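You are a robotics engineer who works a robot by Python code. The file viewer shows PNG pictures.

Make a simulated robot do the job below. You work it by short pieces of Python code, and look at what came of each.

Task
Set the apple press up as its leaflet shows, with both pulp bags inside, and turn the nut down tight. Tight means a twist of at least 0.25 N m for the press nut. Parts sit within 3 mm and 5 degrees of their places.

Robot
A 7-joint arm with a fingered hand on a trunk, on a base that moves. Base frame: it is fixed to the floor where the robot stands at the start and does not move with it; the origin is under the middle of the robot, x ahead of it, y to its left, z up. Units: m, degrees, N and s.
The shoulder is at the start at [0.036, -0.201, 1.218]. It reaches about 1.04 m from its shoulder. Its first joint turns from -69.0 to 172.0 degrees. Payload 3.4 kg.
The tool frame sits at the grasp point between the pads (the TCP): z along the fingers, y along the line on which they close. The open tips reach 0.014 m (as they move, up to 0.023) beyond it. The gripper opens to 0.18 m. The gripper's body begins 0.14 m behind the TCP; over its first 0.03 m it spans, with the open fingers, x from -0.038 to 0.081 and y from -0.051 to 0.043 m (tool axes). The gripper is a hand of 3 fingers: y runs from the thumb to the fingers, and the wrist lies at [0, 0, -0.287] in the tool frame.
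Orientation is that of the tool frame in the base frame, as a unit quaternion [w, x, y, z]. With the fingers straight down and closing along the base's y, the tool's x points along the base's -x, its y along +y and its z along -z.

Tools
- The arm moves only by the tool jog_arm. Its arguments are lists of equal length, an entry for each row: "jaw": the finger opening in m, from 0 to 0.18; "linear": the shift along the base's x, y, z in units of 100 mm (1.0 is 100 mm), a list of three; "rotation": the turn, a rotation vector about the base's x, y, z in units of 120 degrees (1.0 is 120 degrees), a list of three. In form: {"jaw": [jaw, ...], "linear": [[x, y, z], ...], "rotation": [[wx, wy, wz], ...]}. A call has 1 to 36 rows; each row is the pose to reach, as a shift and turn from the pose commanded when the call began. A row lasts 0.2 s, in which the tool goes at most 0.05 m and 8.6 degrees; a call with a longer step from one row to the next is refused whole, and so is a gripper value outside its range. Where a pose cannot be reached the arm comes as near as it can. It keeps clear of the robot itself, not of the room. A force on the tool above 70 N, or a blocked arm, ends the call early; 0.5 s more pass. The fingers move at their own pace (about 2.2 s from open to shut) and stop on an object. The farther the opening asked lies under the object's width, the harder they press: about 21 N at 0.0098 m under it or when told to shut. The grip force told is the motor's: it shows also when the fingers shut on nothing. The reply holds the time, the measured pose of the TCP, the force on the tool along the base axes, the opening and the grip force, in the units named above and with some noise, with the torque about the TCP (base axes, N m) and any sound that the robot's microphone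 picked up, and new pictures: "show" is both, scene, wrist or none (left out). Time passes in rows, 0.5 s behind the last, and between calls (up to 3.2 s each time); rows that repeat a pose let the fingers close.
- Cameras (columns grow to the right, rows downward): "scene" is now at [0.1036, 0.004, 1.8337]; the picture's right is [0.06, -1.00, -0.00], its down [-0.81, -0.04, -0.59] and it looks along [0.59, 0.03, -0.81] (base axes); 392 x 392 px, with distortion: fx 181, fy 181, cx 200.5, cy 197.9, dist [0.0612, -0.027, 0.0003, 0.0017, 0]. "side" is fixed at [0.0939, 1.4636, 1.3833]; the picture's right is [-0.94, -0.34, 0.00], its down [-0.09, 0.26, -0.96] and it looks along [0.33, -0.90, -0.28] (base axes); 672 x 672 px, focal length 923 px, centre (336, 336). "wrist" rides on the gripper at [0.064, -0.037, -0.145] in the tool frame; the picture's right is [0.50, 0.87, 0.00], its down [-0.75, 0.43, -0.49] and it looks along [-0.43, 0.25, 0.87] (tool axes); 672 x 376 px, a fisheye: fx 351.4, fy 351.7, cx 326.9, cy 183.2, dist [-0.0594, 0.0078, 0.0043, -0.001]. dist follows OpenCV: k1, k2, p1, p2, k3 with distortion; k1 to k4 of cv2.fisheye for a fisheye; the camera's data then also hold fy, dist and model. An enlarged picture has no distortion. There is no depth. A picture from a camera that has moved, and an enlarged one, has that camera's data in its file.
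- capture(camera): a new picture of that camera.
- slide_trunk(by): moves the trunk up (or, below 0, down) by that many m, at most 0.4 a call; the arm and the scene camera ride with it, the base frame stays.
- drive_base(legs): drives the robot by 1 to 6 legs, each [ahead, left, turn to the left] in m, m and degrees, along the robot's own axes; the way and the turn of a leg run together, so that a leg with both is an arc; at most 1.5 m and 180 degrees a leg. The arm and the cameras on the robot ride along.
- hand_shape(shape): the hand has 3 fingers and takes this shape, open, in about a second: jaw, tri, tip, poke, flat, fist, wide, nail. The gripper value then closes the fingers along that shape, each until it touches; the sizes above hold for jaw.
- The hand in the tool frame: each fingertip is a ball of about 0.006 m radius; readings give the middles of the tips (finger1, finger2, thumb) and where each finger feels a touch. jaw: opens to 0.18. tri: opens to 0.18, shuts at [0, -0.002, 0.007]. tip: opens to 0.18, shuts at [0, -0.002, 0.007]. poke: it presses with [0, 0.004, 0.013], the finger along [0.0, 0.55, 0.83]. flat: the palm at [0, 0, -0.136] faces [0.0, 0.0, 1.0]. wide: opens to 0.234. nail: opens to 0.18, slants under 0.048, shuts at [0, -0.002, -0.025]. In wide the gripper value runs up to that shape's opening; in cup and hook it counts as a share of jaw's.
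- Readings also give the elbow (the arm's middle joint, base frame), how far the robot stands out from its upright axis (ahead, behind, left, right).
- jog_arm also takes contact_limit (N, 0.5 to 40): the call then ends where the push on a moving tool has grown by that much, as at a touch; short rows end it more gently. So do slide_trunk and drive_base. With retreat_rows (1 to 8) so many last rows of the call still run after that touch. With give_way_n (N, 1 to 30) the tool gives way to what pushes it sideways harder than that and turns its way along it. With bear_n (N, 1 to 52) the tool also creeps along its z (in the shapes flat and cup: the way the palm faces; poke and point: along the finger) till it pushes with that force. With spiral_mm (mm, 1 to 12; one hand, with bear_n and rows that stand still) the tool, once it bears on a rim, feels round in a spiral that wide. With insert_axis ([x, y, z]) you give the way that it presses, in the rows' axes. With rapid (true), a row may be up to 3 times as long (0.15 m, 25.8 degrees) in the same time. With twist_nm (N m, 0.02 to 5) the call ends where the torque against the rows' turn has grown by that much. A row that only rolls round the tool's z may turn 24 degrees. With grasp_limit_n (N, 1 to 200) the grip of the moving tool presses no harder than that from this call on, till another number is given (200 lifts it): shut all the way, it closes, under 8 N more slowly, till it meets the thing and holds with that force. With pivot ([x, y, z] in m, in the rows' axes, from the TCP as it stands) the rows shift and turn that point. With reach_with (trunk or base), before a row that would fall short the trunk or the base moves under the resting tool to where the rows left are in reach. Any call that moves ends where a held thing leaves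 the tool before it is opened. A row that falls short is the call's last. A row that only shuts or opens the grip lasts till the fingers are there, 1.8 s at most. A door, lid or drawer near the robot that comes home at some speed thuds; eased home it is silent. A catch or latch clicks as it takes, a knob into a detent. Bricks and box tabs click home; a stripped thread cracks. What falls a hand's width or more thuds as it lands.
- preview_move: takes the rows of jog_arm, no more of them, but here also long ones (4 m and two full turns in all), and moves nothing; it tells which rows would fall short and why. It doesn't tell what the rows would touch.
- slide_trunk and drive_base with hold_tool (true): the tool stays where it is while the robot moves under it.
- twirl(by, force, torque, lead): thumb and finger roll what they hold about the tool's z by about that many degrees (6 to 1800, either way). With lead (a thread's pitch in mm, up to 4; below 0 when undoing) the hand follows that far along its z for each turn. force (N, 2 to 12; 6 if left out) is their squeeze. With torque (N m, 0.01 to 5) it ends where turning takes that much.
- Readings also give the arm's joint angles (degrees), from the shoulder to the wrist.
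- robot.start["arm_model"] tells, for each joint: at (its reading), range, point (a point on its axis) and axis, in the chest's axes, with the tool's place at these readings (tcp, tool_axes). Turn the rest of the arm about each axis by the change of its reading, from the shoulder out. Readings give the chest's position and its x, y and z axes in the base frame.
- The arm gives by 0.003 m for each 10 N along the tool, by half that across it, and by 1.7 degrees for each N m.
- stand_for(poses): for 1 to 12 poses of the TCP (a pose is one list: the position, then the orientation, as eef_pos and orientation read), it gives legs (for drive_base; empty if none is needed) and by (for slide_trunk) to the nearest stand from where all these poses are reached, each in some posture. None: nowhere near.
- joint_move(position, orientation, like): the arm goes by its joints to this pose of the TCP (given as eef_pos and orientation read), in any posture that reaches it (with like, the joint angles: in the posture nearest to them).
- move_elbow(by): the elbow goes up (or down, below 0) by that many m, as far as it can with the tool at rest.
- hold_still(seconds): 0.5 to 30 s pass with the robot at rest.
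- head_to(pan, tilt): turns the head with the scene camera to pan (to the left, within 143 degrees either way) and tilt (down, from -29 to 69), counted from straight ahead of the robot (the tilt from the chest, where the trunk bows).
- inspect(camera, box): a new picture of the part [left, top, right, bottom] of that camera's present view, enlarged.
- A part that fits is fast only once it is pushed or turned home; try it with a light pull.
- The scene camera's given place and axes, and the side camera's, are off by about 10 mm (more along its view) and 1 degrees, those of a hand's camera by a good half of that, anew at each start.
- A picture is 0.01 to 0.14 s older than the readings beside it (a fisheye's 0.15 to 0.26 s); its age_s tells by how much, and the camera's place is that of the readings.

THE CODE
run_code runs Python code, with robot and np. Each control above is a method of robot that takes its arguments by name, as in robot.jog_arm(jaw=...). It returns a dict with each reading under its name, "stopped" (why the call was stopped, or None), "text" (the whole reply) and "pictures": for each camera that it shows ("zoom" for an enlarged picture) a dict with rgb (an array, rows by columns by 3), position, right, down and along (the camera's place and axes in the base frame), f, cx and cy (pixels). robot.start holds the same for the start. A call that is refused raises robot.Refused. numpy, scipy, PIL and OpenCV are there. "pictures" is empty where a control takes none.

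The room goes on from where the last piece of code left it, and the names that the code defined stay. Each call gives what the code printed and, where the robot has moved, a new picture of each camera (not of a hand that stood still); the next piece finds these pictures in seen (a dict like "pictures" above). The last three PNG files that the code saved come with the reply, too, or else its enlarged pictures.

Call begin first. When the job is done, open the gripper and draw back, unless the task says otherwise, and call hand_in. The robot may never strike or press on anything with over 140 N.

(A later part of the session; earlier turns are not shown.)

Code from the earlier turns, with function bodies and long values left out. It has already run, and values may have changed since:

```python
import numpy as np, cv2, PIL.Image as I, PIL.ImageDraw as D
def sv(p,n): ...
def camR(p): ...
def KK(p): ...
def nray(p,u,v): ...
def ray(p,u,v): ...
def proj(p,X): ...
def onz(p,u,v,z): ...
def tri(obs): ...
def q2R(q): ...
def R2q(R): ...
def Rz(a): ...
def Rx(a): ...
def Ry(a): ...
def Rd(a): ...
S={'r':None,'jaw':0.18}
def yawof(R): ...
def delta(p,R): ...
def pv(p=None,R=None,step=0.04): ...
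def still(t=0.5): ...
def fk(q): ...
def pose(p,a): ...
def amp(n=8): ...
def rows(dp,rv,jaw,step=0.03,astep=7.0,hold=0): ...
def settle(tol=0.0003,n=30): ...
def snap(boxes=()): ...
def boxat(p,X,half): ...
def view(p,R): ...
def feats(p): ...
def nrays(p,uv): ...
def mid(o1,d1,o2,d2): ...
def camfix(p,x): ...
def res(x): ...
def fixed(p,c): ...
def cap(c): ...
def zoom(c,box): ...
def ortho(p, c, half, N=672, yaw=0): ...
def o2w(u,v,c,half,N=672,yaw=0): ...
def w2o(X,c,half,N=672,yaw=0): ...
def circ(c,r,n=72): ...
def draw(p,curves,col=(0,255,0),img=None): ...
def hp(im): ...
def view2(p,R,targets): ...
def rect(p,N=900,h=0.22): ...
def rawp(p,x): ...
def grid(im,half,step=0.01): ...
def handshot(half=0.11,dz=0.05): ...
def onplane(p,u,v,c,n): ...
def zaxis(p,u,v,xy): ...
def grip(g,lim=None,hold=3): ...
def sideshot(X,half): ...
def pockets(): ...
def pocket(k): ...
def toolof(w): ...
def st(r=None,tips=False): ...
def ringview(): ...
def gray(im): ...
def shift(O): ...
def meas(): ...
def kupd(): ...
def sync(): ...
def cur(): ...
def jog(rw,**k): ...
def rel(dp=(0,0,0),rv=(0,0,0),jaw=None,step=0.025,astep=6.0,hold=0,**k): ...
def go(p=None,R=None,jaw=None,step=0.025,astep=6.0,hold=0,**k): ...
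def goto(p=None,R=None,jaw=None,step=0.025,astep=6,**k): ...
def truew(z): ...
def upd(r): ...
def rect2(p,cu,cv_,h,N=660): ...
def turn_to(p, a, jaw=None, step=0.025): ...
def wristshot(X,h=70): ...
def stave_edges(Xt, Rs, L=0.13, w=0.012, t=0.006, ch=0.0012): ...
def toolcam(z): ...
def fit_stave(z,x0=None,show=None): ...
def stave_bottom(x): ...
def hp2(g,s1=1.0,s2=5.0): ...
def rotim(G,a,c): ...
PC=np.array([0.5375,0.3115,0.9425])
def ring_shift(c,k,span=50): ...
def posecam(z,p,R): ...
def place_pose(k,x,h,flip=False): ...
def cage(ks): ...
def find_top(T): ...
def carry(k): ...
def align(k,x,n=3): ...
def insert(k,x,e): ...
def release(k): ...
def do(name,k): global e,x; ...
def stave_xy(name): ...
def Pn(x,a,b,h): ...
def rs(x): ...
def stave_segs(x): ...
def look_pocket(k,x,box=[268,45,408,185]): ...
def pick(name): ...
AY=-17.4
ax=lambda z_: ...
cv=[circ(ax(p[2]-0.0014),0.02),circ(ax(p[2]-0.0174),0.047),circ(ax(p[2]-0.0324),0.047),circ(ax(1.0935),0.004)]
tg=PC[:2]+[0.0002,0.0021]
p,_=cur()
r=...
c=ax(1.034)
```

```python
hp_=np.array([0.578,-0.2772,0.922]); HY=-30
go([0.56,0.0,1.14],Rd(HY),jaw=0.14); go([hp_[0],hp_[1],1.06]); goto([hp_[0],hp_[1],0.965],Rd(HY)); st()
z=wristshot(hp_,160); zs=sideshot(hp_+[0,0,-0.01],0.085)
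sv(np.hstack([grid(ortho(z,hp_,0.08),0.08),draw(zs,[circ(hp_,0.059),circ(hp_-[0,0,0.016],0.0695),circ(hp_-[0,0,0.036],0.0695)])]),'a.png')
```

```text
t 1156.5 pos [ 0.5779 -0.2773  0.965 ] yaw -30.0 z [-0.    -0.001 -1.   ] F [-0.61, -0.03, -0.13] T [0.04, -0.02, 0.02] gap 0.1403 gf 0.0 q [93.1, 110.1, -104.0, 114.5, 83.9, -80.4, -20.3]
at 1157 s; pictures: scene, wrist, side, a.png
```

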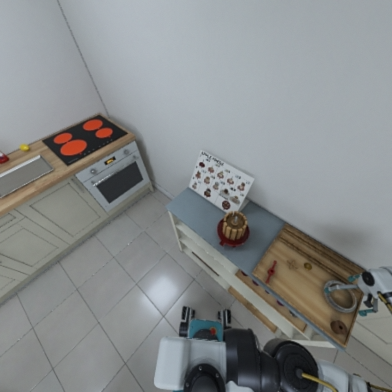

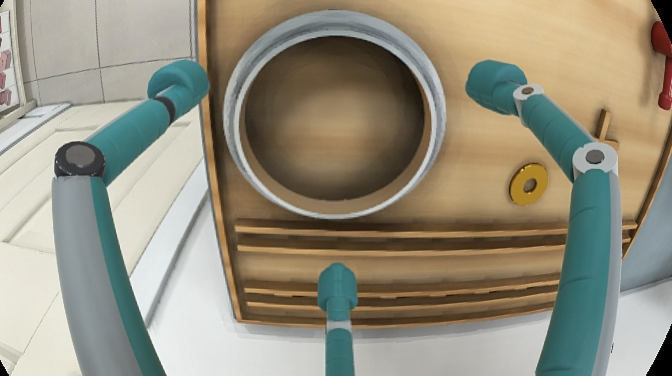

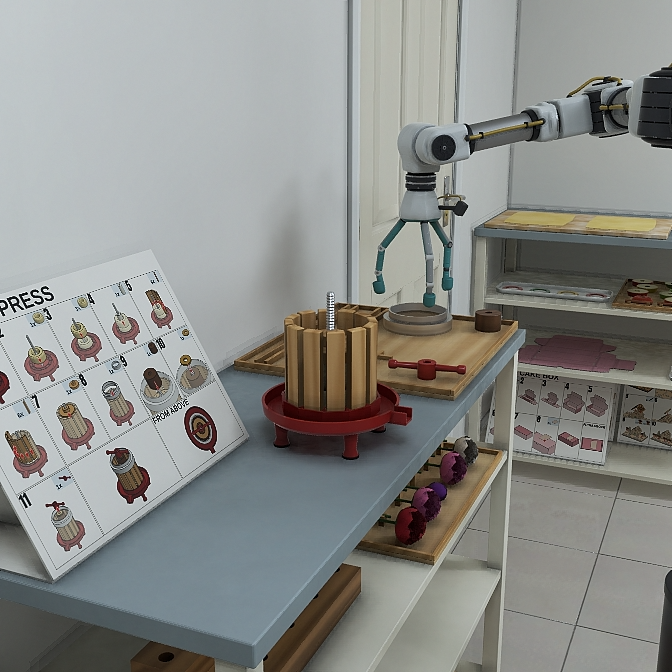

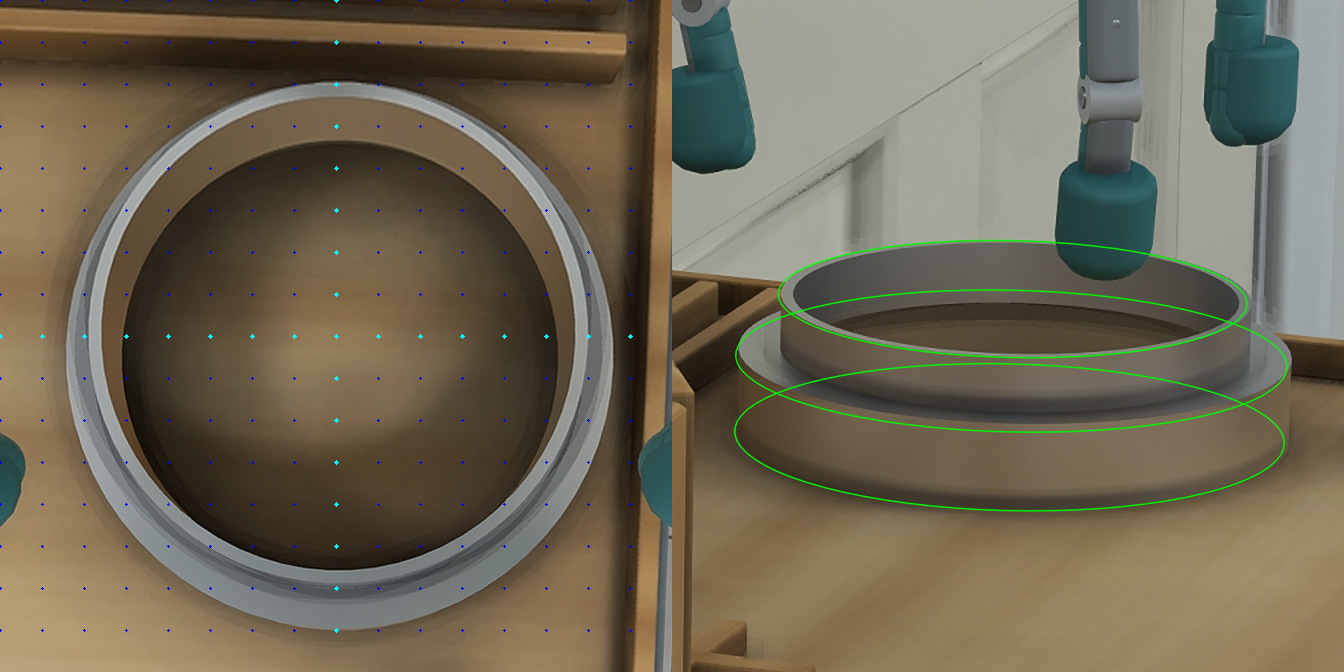

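```python
hp_=np.array([0.5786,-0.2777,0.922])
r=go([hp_[0],hp_[1],0.9236],Rd(HY),jaw=0.134,step=0.004,contact_limit=2.5); still(); st()
sv(grid(ortho(wristshot(hp_,187),hp_,0.08),0.08),'a.png')
assert not r['stopped']
grip(0.10,lim=12); r=still(); st(tips=True); assert r['finger_gap']>0.11
rel([0,0,0.02],step=0.004); r=still(1); st(tips=True)
p,R=cur(); sv(sideshot(p-[0,0,0.01],0.09),'b.png')
```

```text
t 1159.7 pos [ 0.5787 -0.2777  0.9235] yaw -30.0 z [ 0.  0. -1.] F [0.32, -0.09, -0.49] T [0.01, 0.0, 0.0] gap 0.134 gf 0.1 q [91.6, 108.6, -109.2, 112.7, 82.0, -73.5, -20.0]
t 1161.7 pos [ 0.5787 -0.2777  0.9235] yaw -30.0 z [ 0.  0. -1.] F [-0.44, -0.35, 2.17] T [0.07, -0.06, 0.03] gap 0.1116 gf 11.0 q [91.7, 108.7, -109.2, 112.7, 82.1, -73.4, -20.2]
   tips [[0.0541, 0.0307, 0.0072], [-0.0531, 0.0306, 0.0064], [0.0, -0.0636, 0.0073]] touch [[0.0514, 0.0294, 0.0082], [-0.0512, 0.0289, 0.0085], [0.0002, -0.0592, 0.0078]]
t 1164.2 pos [ 0.579  -0.2777  0.9434] yaw -30.0 z [ 0.  0. -1.] F [-0.12, 0.05, -1.29] T [-0.04, 0.01, 0.02] gap 0.1116 gf 12.3 q [91.8, 109.4, -106.2, 113.7, 83.0, -76.5, -20.2]
   tips [[0.053, 0.031, 0.0069], [-0.052, 0.0298, 0.0068], [0.0, -0.0636, 0.0073]] touch [[0.0507, 0.029, 0.0072], [-0.0499, 0.0279, 0.0065], [-0.001, -0.0604, 0.0073]]
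at 1164 s; pictures: scene, wrist, side, a.png, b.png
```

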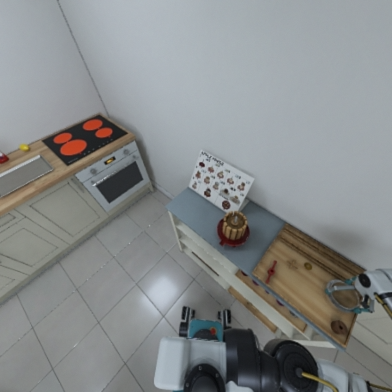

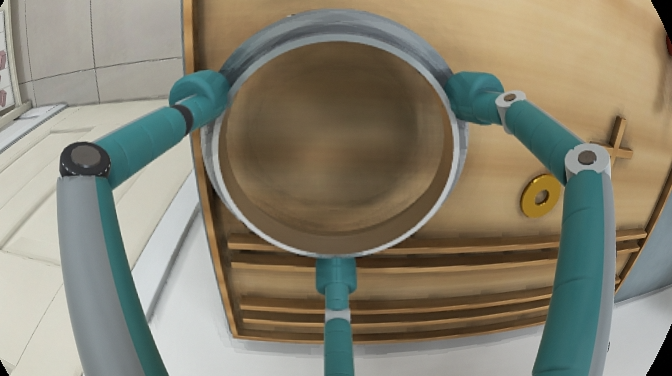

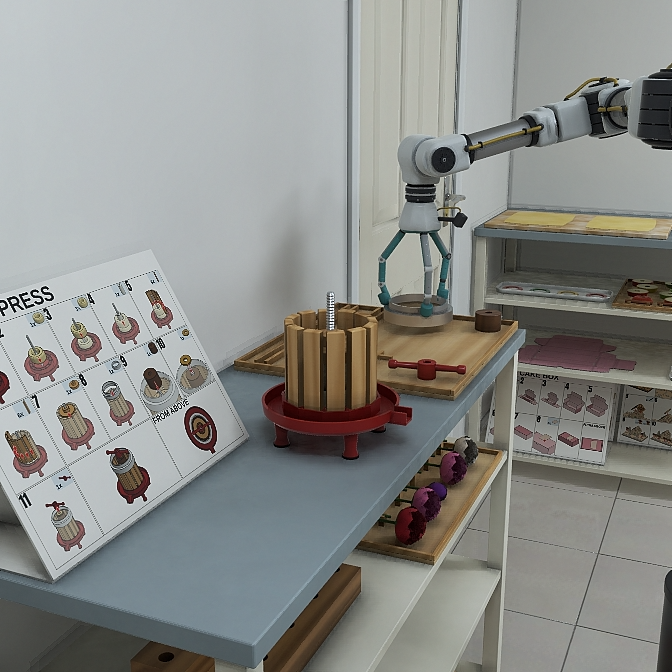

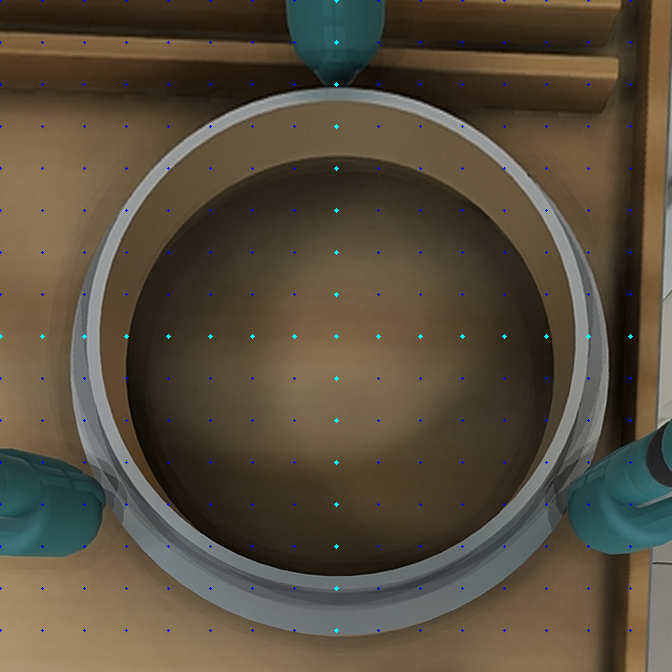

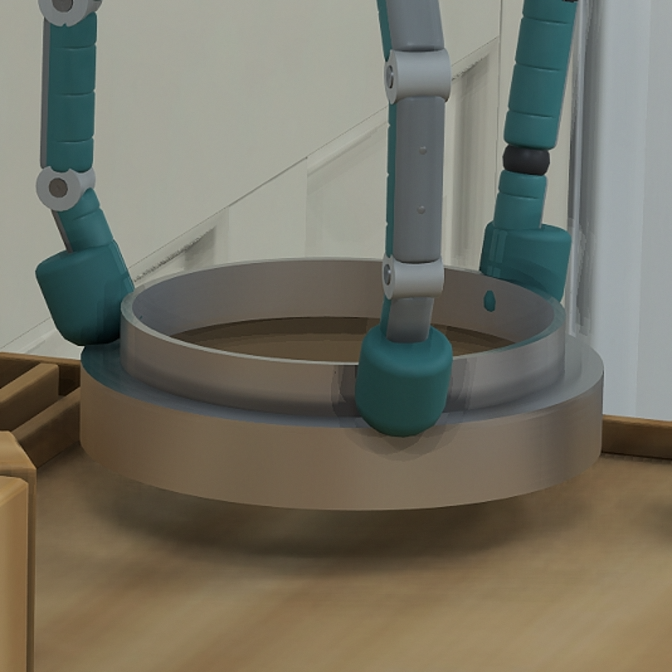

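```python
go([0.57,-0.24,1.06],step=0.018); go([0.55,0.08,1.155],step=0.02); go([PC[0],PC[1],1.15],step=0.02); goto([PC[0]+0.0005,PC[1]+0.001,1.097],Rd(HY),step=0.008,contact_limit=3); st(tips=True)
p,R=cur(); c=ax(p[2]-0.0015)
cv=[circ(c,0.0595),circ(ax(p[2]-0.0155),0.0697),circ(ax(p[2]-0.0355),0.0697),circ(ax(1.0935),0.004)]
z=wristshot(c,187); O=grid(ortho(z,c,0.07),0.07); 
sv(np.hstack([O,draw(sideshot(ax(1.07),0.08),cv)]),'a.png'); print(onz(z,*proj(z,ax(1.0935))[0],1.0935))
```

```text
t 1181.2 pos [0.538  0.3123 1.0972] yaw -30.0 z [ 0.  0. -1.] F [-0.07, -0.41, -1.44] T [0.01, -0.02, -0.04] gap 0.1116 gf 12.7 q [89.5, 38.8, -80.4, 105.1, 91.4, -99.1, 41.0]
   tips [[0.0544, 0.03, 0.0073], [-0.0525, 0.0284, 0.0079], [-0.0007, -0.0635, 0.0062]] touch [[0.0511, 0.0279, 0.0077], [-0.0485, 0.0275, 0.0075], [-0.0003, -0.0598, 0.0076]]
[0.5375 0.3115 1.0935]
at 1181 s; pictures: scene, wrist, side, a.png
```

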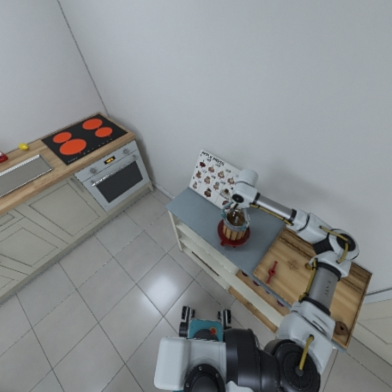

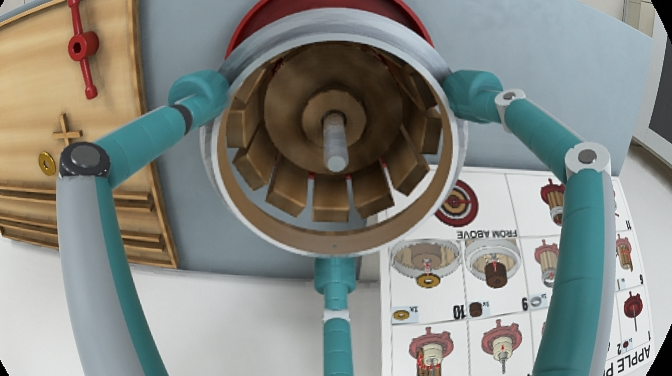

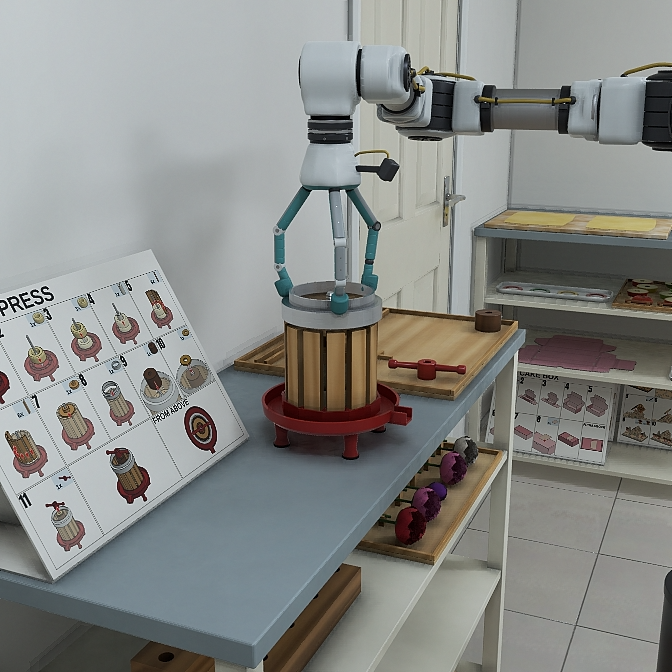

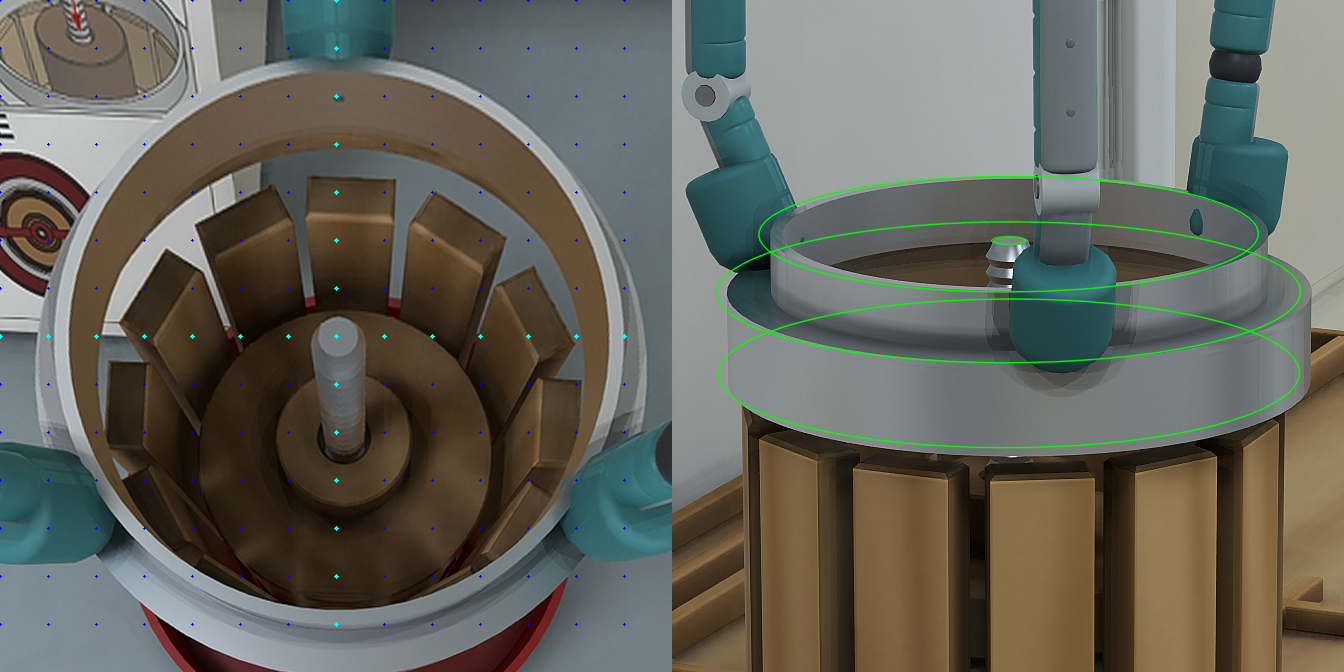

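```python
p,_=cur(); tg=p[:2]+[0.0016,0.0]; goto([tg[0],tg[1],1.094],Rd(HY)); a1=sideshot(ax(1.06),0.08)['rgb']
r=go([tg[0],tg[1],1.064],step=0.0012,contact_limit=2.5); still(); st(tips=True)
sv(np.hstack([a1,sideshot(ax(1.06),0.08)['rgb']]),'a.png')
```

```text
[stopped] stopped in row 23: the force on the tool changed by as much as was asked; the commanded pose now lies on the r [0.5393, 0.314, 1.0714]
t 1188.1 pos [0.5398 0.3133 1.071 ] yaw -30.0 z [ 0.001 -0.    -1.   ] F [-0.05, 0.35, -1.02] T [-0.03, -0.06, -0.01] gap 0.1115 gf 11.6 q [87.1, 39.0, -81.3, 105.3, 89.0, -97.2, 40.6]
   tips [[0.0544, 0.03, 0.0073], [-0.0525, 0.0284, 0.0079], [-0.0007, -0.0635, 0.0062]] touch [[0.0512, 0.0283, 0.0074], [-0.0507, 0.0278, 0.0068], [-0.0001, -0.0601, 0.0069]]
at 1188 s; pictures: scene, wrist, side, a.png
```

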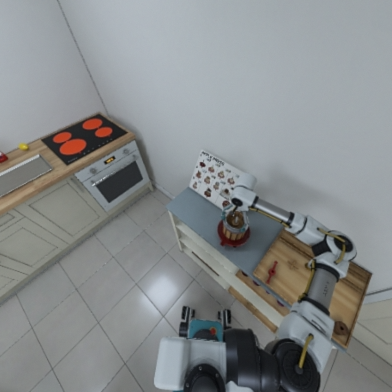

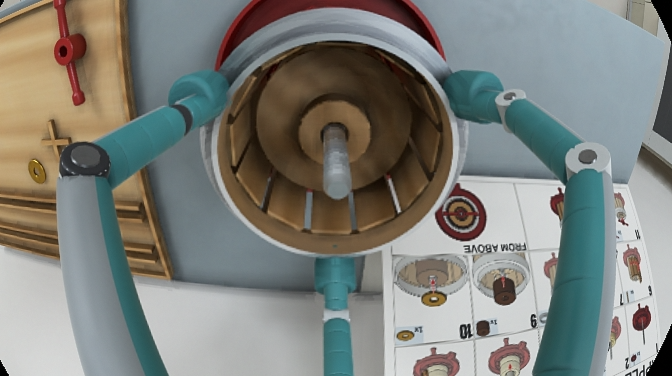

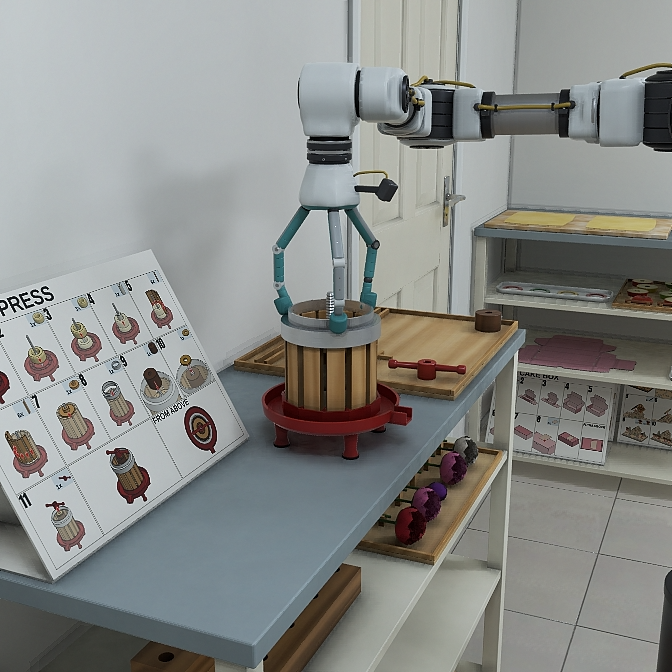

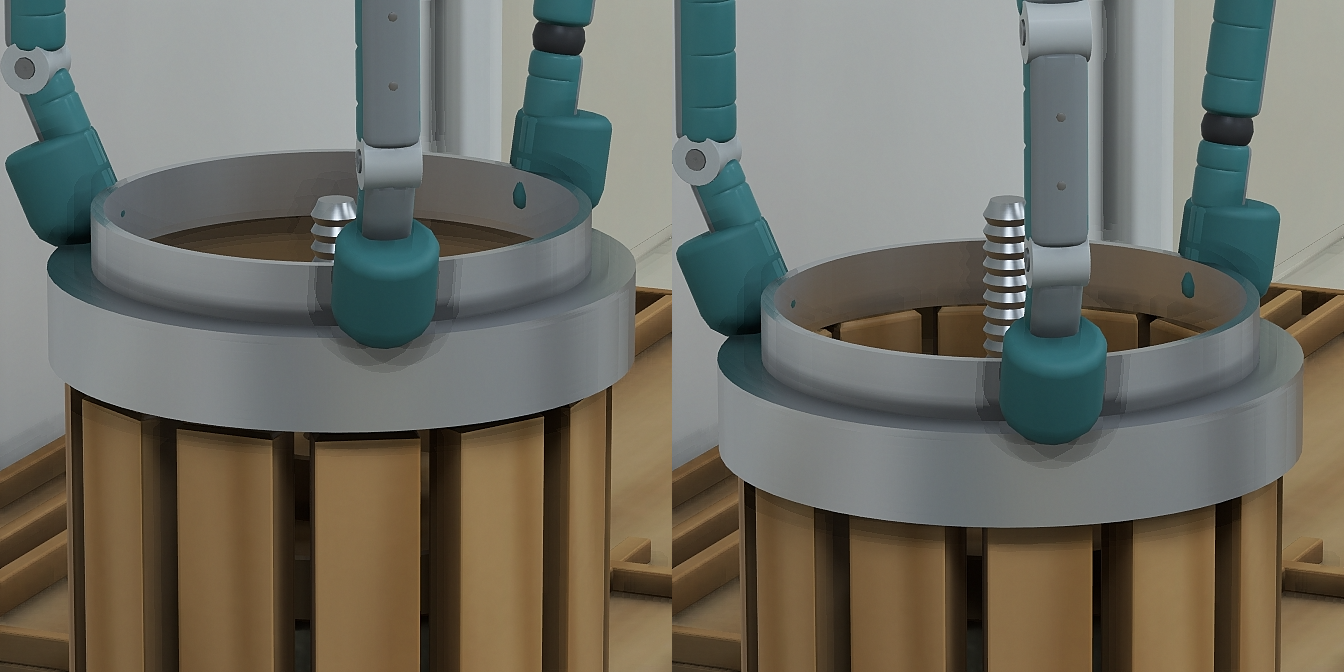

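```python
grip(0.134,hold=2); r=rel([0,0,0.025],step=0.005); goto([PC[0]-0.01,PC[1],1.16])
c=ax(1.0705); sv(np.hstack([grid(ortho(wristshot(c,130),c,0.08),0.08),draw(sideshot(ax(1.02),0.11),[circ(c,0.0595),circ(ax(1.0365),0.0697)])]),'a.png')
bl=np.array([0.4416,-0.3096,0.9213]); BY=-30
go([0.53,0.0,1.14],Rd(BY),jaw=0.072); go([0.46,-0.30,1.05]); goto([bl[0],bl[1],0.955],Rd(BY)); st()
z=wristshot(bl,100); zs=sideshot(bl+[0,0,-0.01],0.06)
sv(np.hstack([grid(ortho(z,bl,0.04),0.04),draw(zs,[circ(bl,0.026),circ(bl-[0,0,0.034],0.026)])]),'b.png')
```

```text
t 1206.2 pos [ 0.4414 -0.3095  0.955 ] yaw -30.0 z [ 0.001  0.    -1.   ] F [-0.09, -0.43, -0.19] T [-0.01, 0.01, 0.02] gap 0.0712 gf 0.1 q [89.1, 130.0, -108.5, 132.1, 76.8, -75.1, -21.6]
at 1206 s; pictures: scene, wrist, side, a.png, b.png
```

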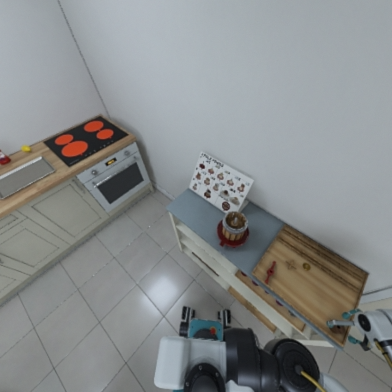

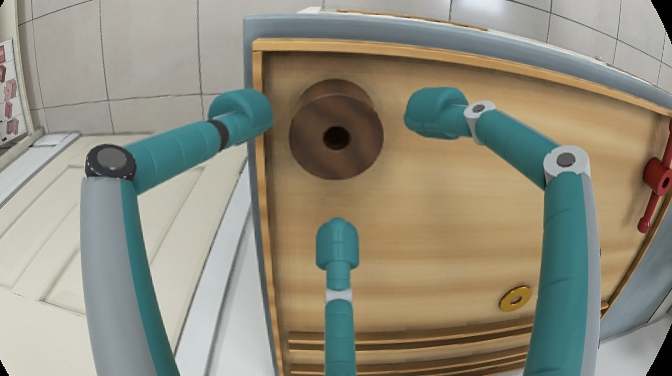

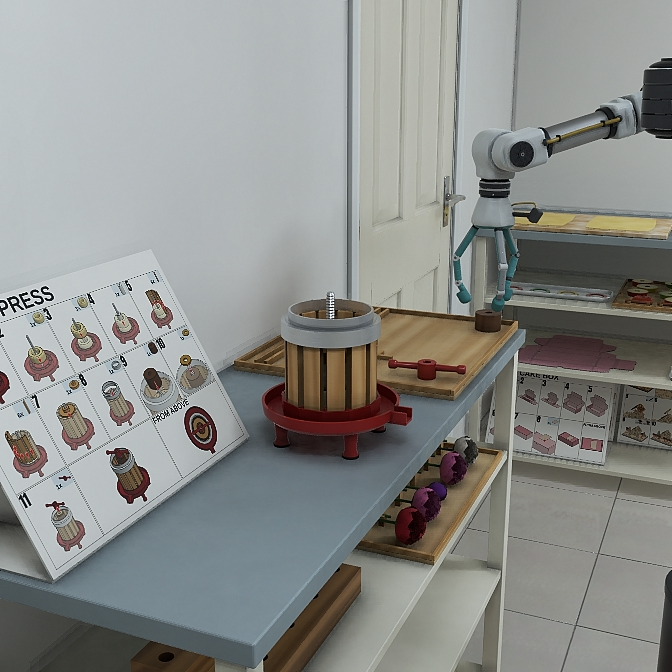

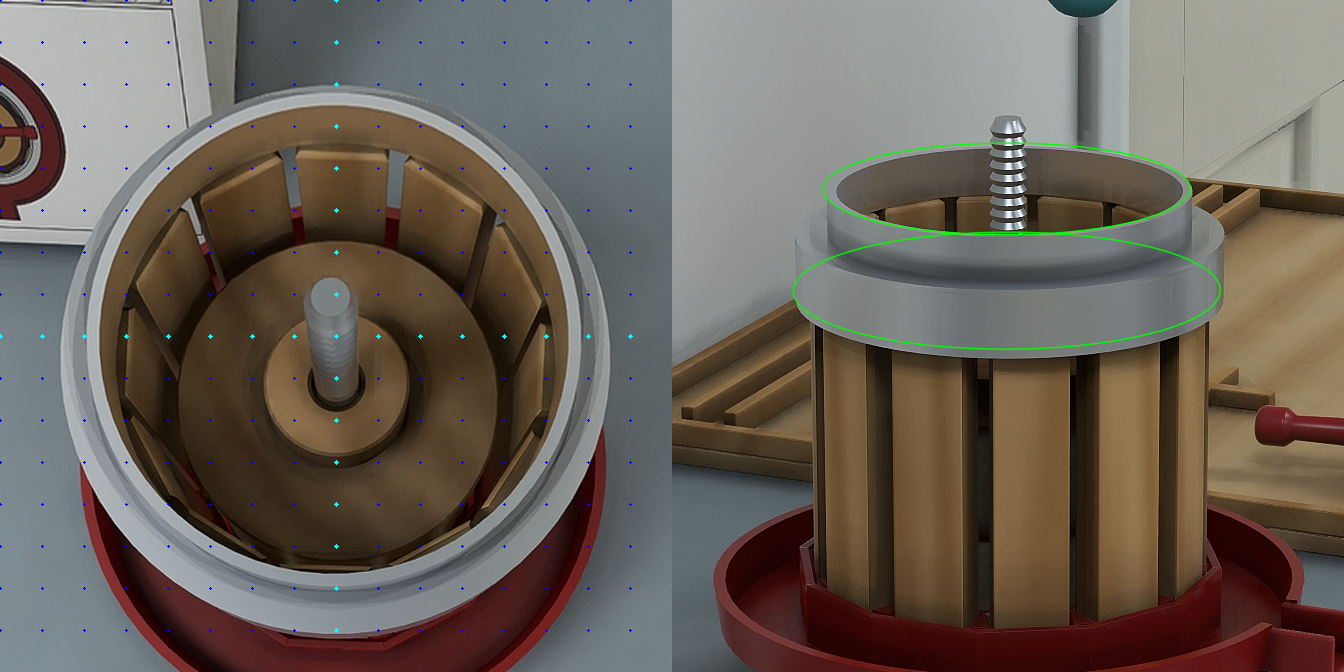

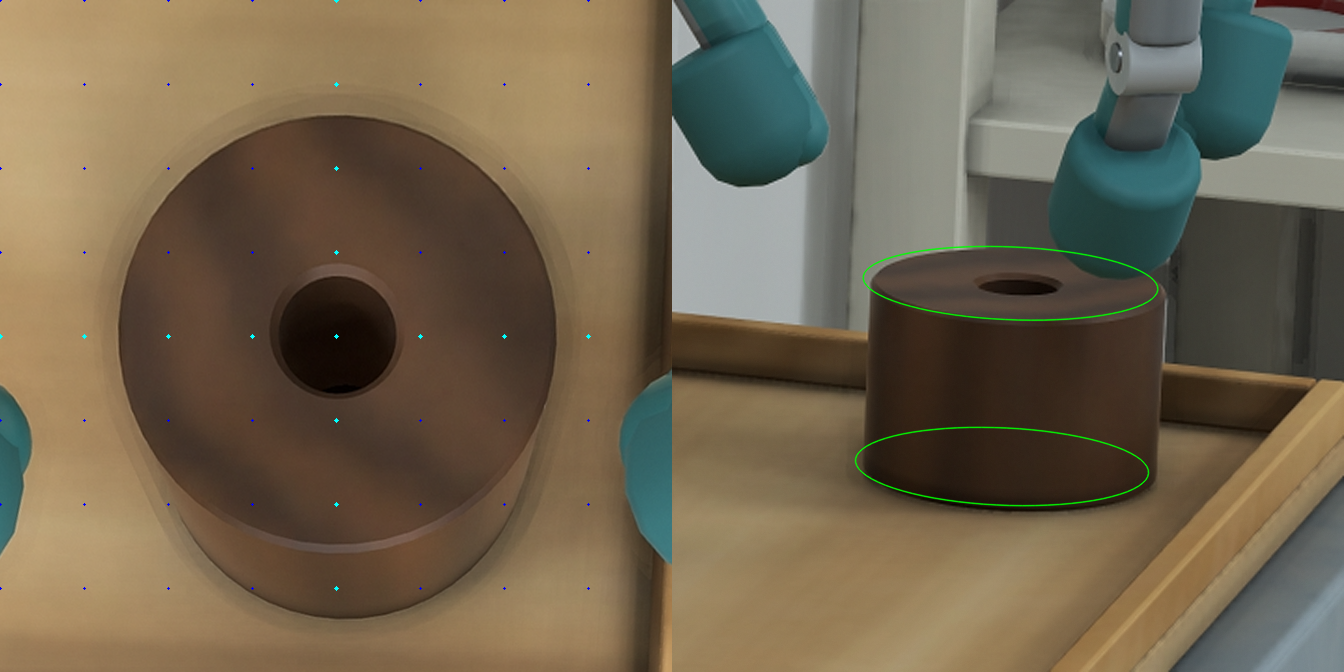

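```python
bl=np.array([0.4421,-0.3097,0.9213])
r=go([bl[0],bl[1],0.9225],Rd(BY),jaw=0.068,step=0.004,contact_limit=2.5); still(); assert not r['stopped']
a1=grid(ortho(wristshot(bl,110),bl,0.04),0.04)
grip(0.03,lim=12); r=still(); st(tips=True); assert r['finger_gap']>0.045
rel([0,0,0.02],step=0.004); r=still(1); print(r['mean force'],r['finger_gap']); assert r['finger_gap']>0.045
go([0.48,-0.28,1.06],step=0.018); go([0.54,0.08,1.155],step=0.02); go([PC[0],PC[1],1.155],step=0.02); goto([PC[0],PC[1],1.138],Rd(BY)); st(tips=True)
p,R=cur(); c=ax(p[2]-0.0005)
cv=[circ(c,0.026),circ(ax(p[2]-0.0355),0.026),circ(ax(1.0935),0.004)]
sv(np.hstack([grid(ortho(wristshot(c,85),c,0.03),0.03,0.005),draw(sideshot(ax(1.11),0.05),cv)]),'a.png')
```

```text
t 1211.0 pos [ 0.4423 -0.3096  0.9229] yaw -30.0 z [ 0.  0. -1.] F [-0.04, 0.17, 0.07] T [0.02, 0.02, -0.01] gap 0.0464 gf 11.6 q [89.4, 128.1, -114.1, 130.2, 73.4, -71.0, -20.6]
   tips [[0.0237, 0.0154, 0.0071], [-0.0241, 0.0146, 0.0071], [0.0004, -0.0277, 0.0061]] touch [[0.0213, 0.0131, 0.0067], [-0.0223, 0.012, 0.0064], [0.0001, -0.0242, 0.0059]]
[-0.02, -0.04, -0.69] 0.0469
t 1229.4 pos [0.5375 0.3116 1.1381] yaw -30.0 z [ 0. -0. -1.] F [0.05, -0.07, -0.49] T [-0.02, -0.01, -0.03] gap 0.0478 gf 11.7 q [92.8, 38.9, -83.4, 104.6, 93.8, -97.6, 40.7]
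   tips [[0.0243, 0.0121, 0.0062], [-0.0255, 0.0117, 0.0061], [0.0003, -0.0301, 0.0076]] touch [[0.0225, 0.01, 0.0063], [-0.0234, 0.0092, 0.0062], [-0.0004, -0.0263, 0.0077]]
at 1229 s; pictures: scene, wrist, side, a.png
```

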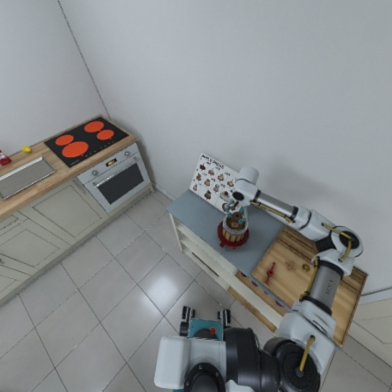

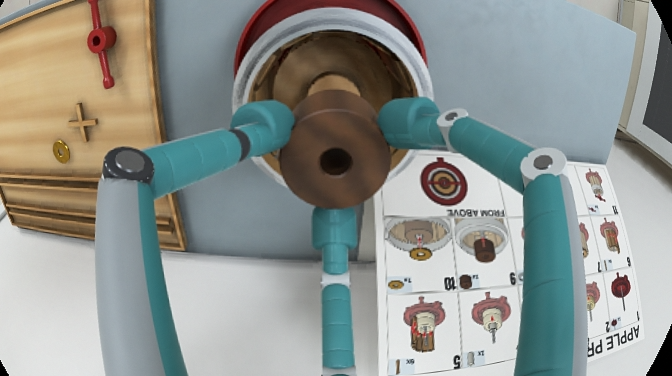

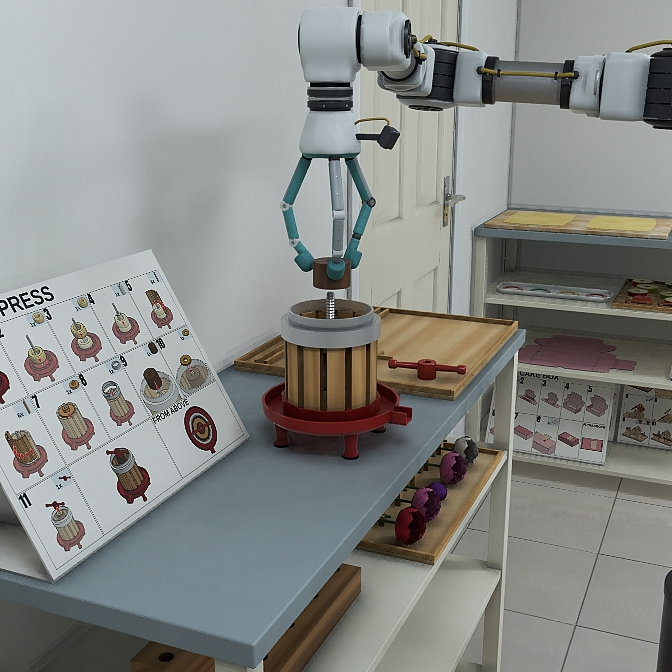

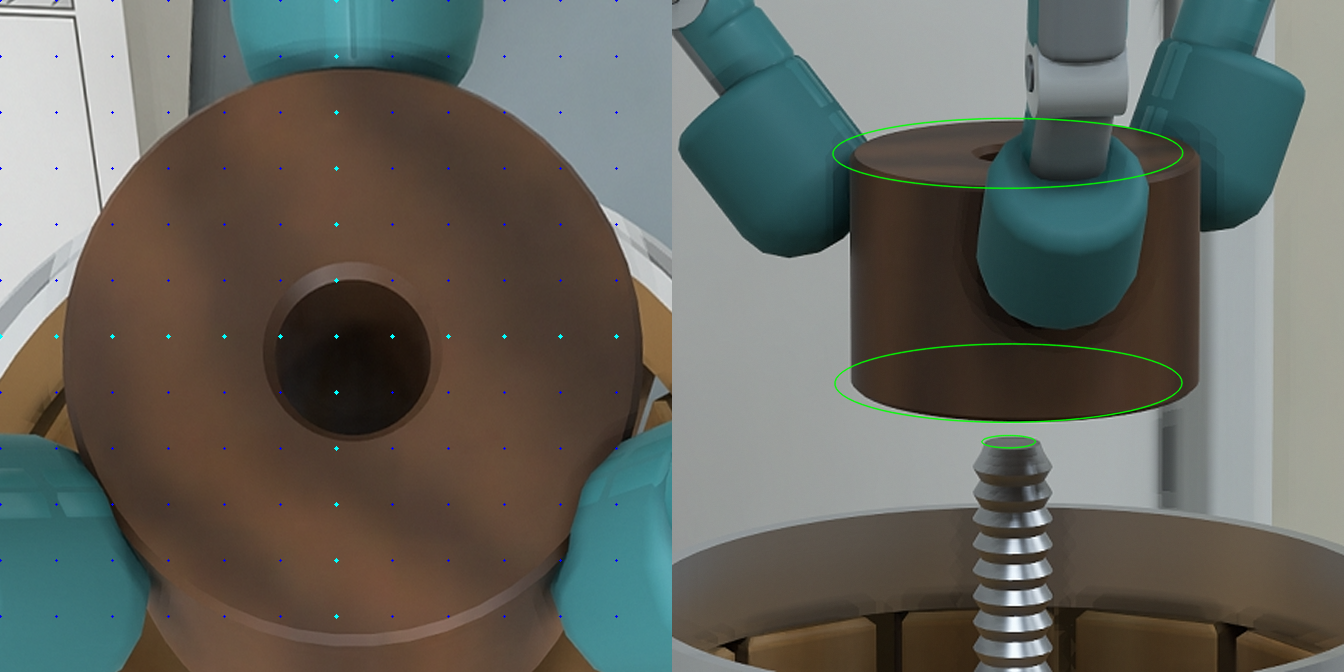

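```python
tg=PC[:2]+[0.0014,0.0014]; goto([tg[0],tg[1],1.133],Rd(BY))
r=go([tg[0],tg[1],1.10],step=0.002,contact_limit=3); still(); st()
assert not r['stopped']
r=go([tg[0],tg[1],1.064],step=0.0015,contact_limit=2.5); still(); st(tips=True); a1=sideshot(ax(1.07),0.08)['rgb']; sv(a1,'a.png')
p,_=cur(); assert r['stopped'] and p[2]<1.0745
rel([-0.0005,-0.0005,0.0005]); r=rel([-0.0005,-0.0005,0.0005],jaw=0.054,hold=3); r=still(); st(tips=True)
r=rel([0,0,0.024],step=0.003,contact_limit=2); assert not r['stopped']
goto([PC[0]-0.01,PC[1],1.15],jaw=0.07)
sv(np.hstack([a1,draw(sideshot(ax(1.07),0.08),[circ(ax(1.070),0.026),circ(ax(1.069),0.0595)])]),'a.png')
```

```text
t 1235.0 pos [0.5389 0.3132 1.1002] yaw -30.0 z [ 0. -0. -1.] F [-0.26, 0.32, -0.53] T [-0.02, 0.0, -0.02] gap 0.0479 gf 11.9 q [89.5, 39.0, -84.8, 104.9, 90.4, -94.9, 40.5]
  [stopped] stopped in row 23: the force on the tool changed by as much as was asked; the commanded pose now lies on the r [0.539, 0.3129, 1.0722]
t 1240.5 pos [0.5391 0.3123 1.0717] yaw -30.0 z [ 0.001 -0.    -1.   ] F [0.6, -0.54, 1.22] T [0.03, 0.04, 0.02] gap 0.0478 gf 11.3 q [86.9, 39.2, -85.8, 105.2, 87.8, -92.9, 40.5]
   tips [[0.0247, 0.0121, 0.0069], [-0.0255, 0.0117, 0.0061], [0.0003, -0.0301, 0.0076]] touch [[0.0218, 0.0084, 0.0058], [-0.0227, 0.0092, 0.0059], [-0.0008, -0.026, 0.0064]]
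t 1242.7 pos [0.5379 0.3119 1.0727] yaw -30.0 z [ 0.001 -0.    -1.   ] F [-0.18, -0.25, 0.38] T [0.01, 0.01, 0.01] gap 0.0521 gf 0.0 q [87.0, 39.4, -85.7, 105.6, 87.9, -93.0, 40.6]
   tips [[0.0264, 0.013, 0.0066], [-0.028, 0.0139, 0.0067], [0.0006, -0.0323, 0.0067]] touch None
at 1247 s; pictures: scene, wrist, side, a.png
```

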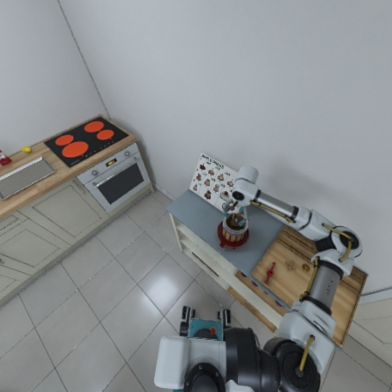

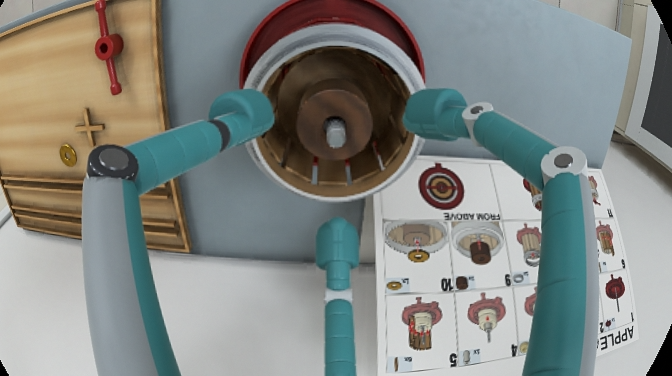

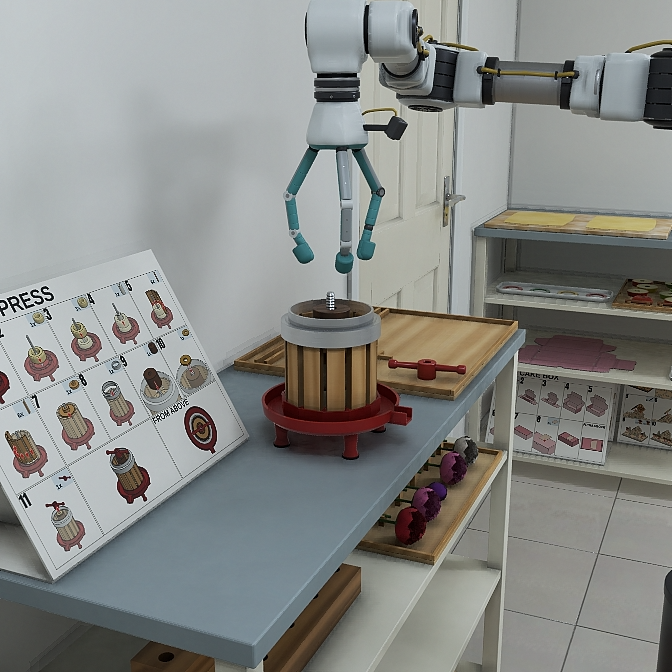

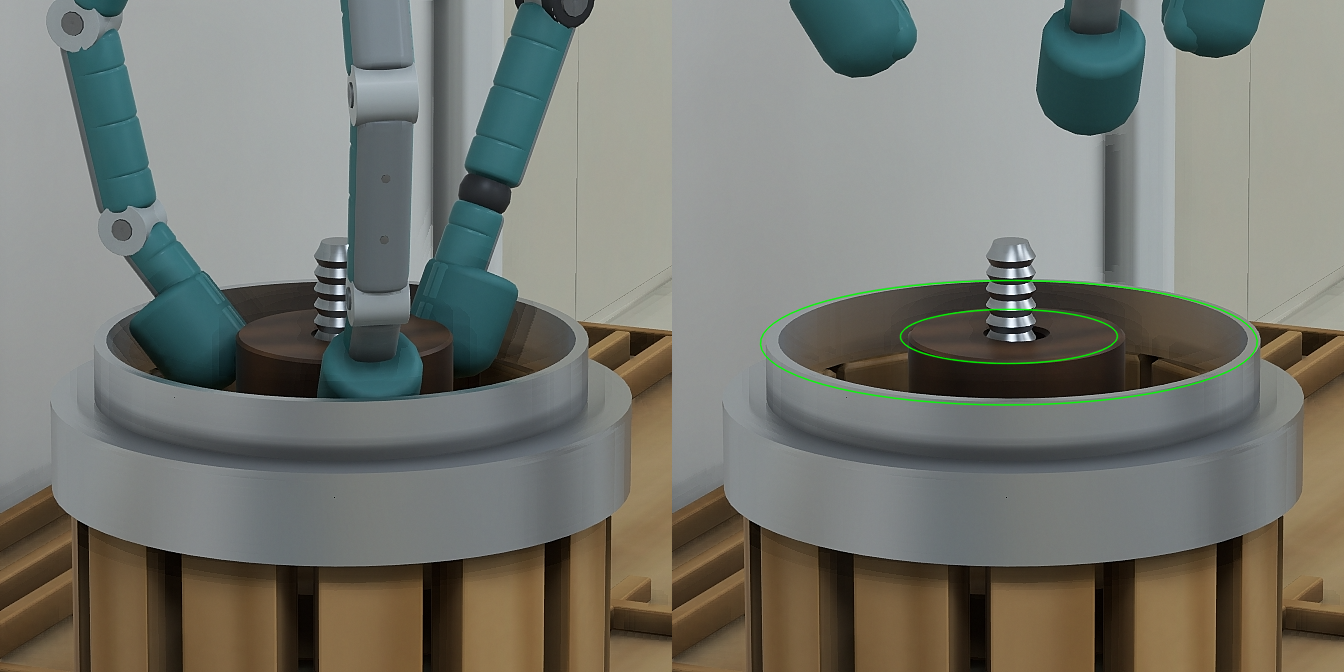

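```python
wa=np.array([0.6335,-0.1154,0.8905]); WY=30
go([0.60,0.05,1.13],Rd(WY)); r=upd(robot.hand_shape(shape='nail')); S['jaw']=0.18; grip(0.047,hold=3)
goto([wa[0],wa[1],0.915],Rd(WY)); st(tips=True)
z=wristshot(wa,70); zs=sideshot(wa+[0,0,0.015],0.075)
sv(np.hstack([grid(ortho(z,wa,0.03),0.03,0.005),draw(zs,[circ(wa,0.02),circ(wa-[0,0,0.0038],0.02)])]),'a.png')
```

```text
t 1259.4 pos [ 0.6332 -0.1157  0.9146] yaw 30.0 z [-0.001 -0.001 -1.   ] F [-0.06, 0.28, 0.15] T [0.03, -0.03, -0.01] gap 0.0469 gf 0.0 q [63.0, 86.6, -85.7, 108.6, 80.5, -69.1, -61.8]
   tips [[0.026, 0.0149, -0.0247], [-0.026, 0.0158, -0.0246], [0.0001, -0.0306, -0.0244]] touch None
at 1259 s; pictures: scene, wrist, side, a.png
```

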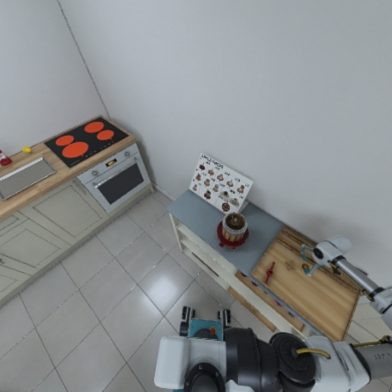

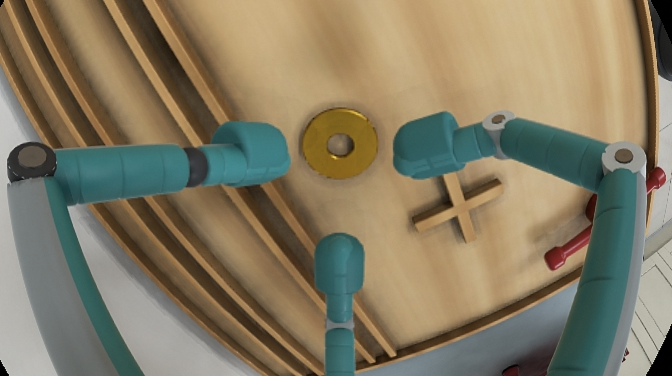

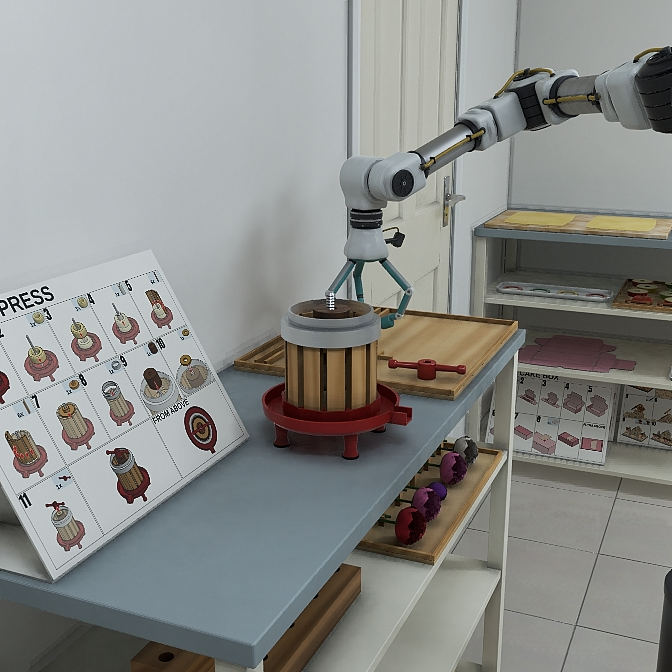

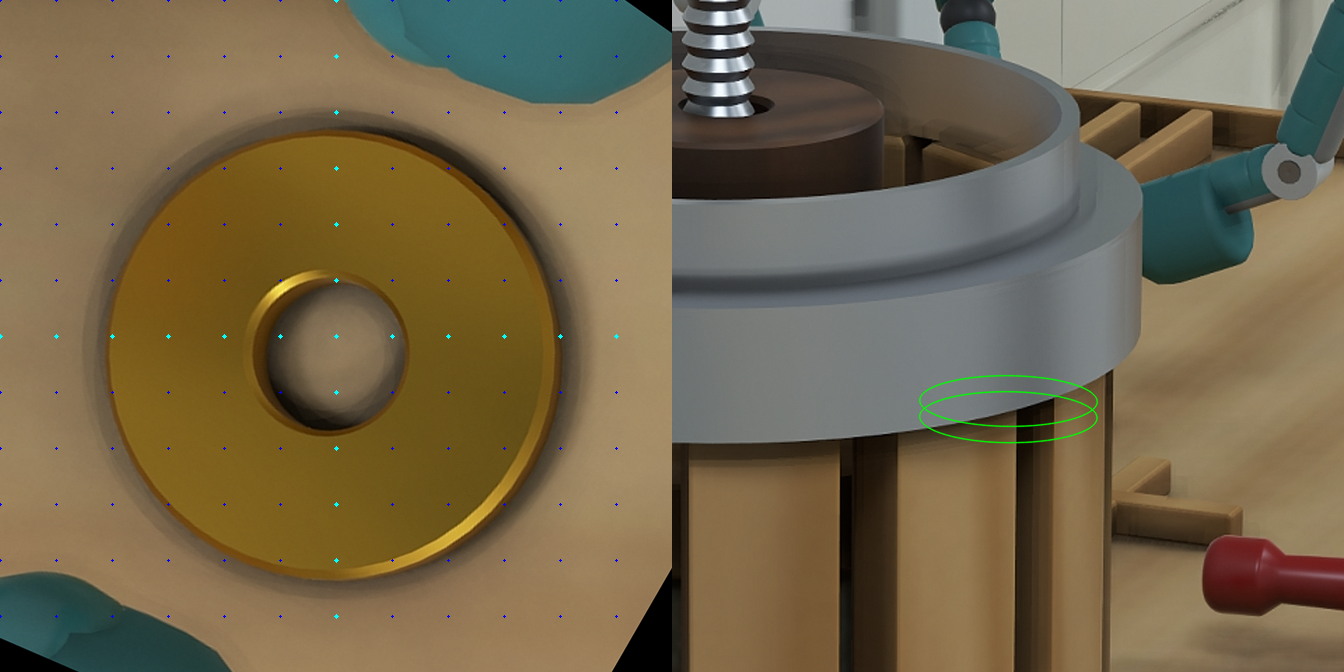

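```python
wa=np.array([0.6321,-0.1148,0.8905])
goto([wa[0],wa[1],0.886],Rd(WY),step=0.005)
r=go([wa[0],wa[1],0.862],step=0.001,contact_limit=3); r=still(); st(tips=True)
sv(np.hstack([grid(ortho(wristshot(wa,110),wa,0.04),0.04,0.005),zoom('scene',[270,230,350,310])['rgb'].repeat(2,0).repeat(2,1)[:672,:672]]),'a.png')
```

```text
[stopped] stopped in row 21: the force on the tool changed by as much as was asked; the commanded pose now lies on the r [0.6326, -0.1132, 0.8703]
t 1267.0 pos [ 0.6332 -0.1138  0.8706] yaw 30.1 z [-0.003 -0.002 -1.   ] F [-0.01, 0.03, 2.36] T [-0.07, -0.05, 0.0] gap 0.0465 gf 0.0 q [59.1, 83.9, -87.5, 105.6, 78.0, -64.0, -61.0]
   tips [[0.026, 0.0149, -0.0247], [-0.026, 0.0158, -0.0246], [-0.0003, -0.0304, -0.0256]] touch [None, None, [-0.0007, -0.03, -0.0177]]
at 1267 s; pictures: scene, wrist, side, a.png
```

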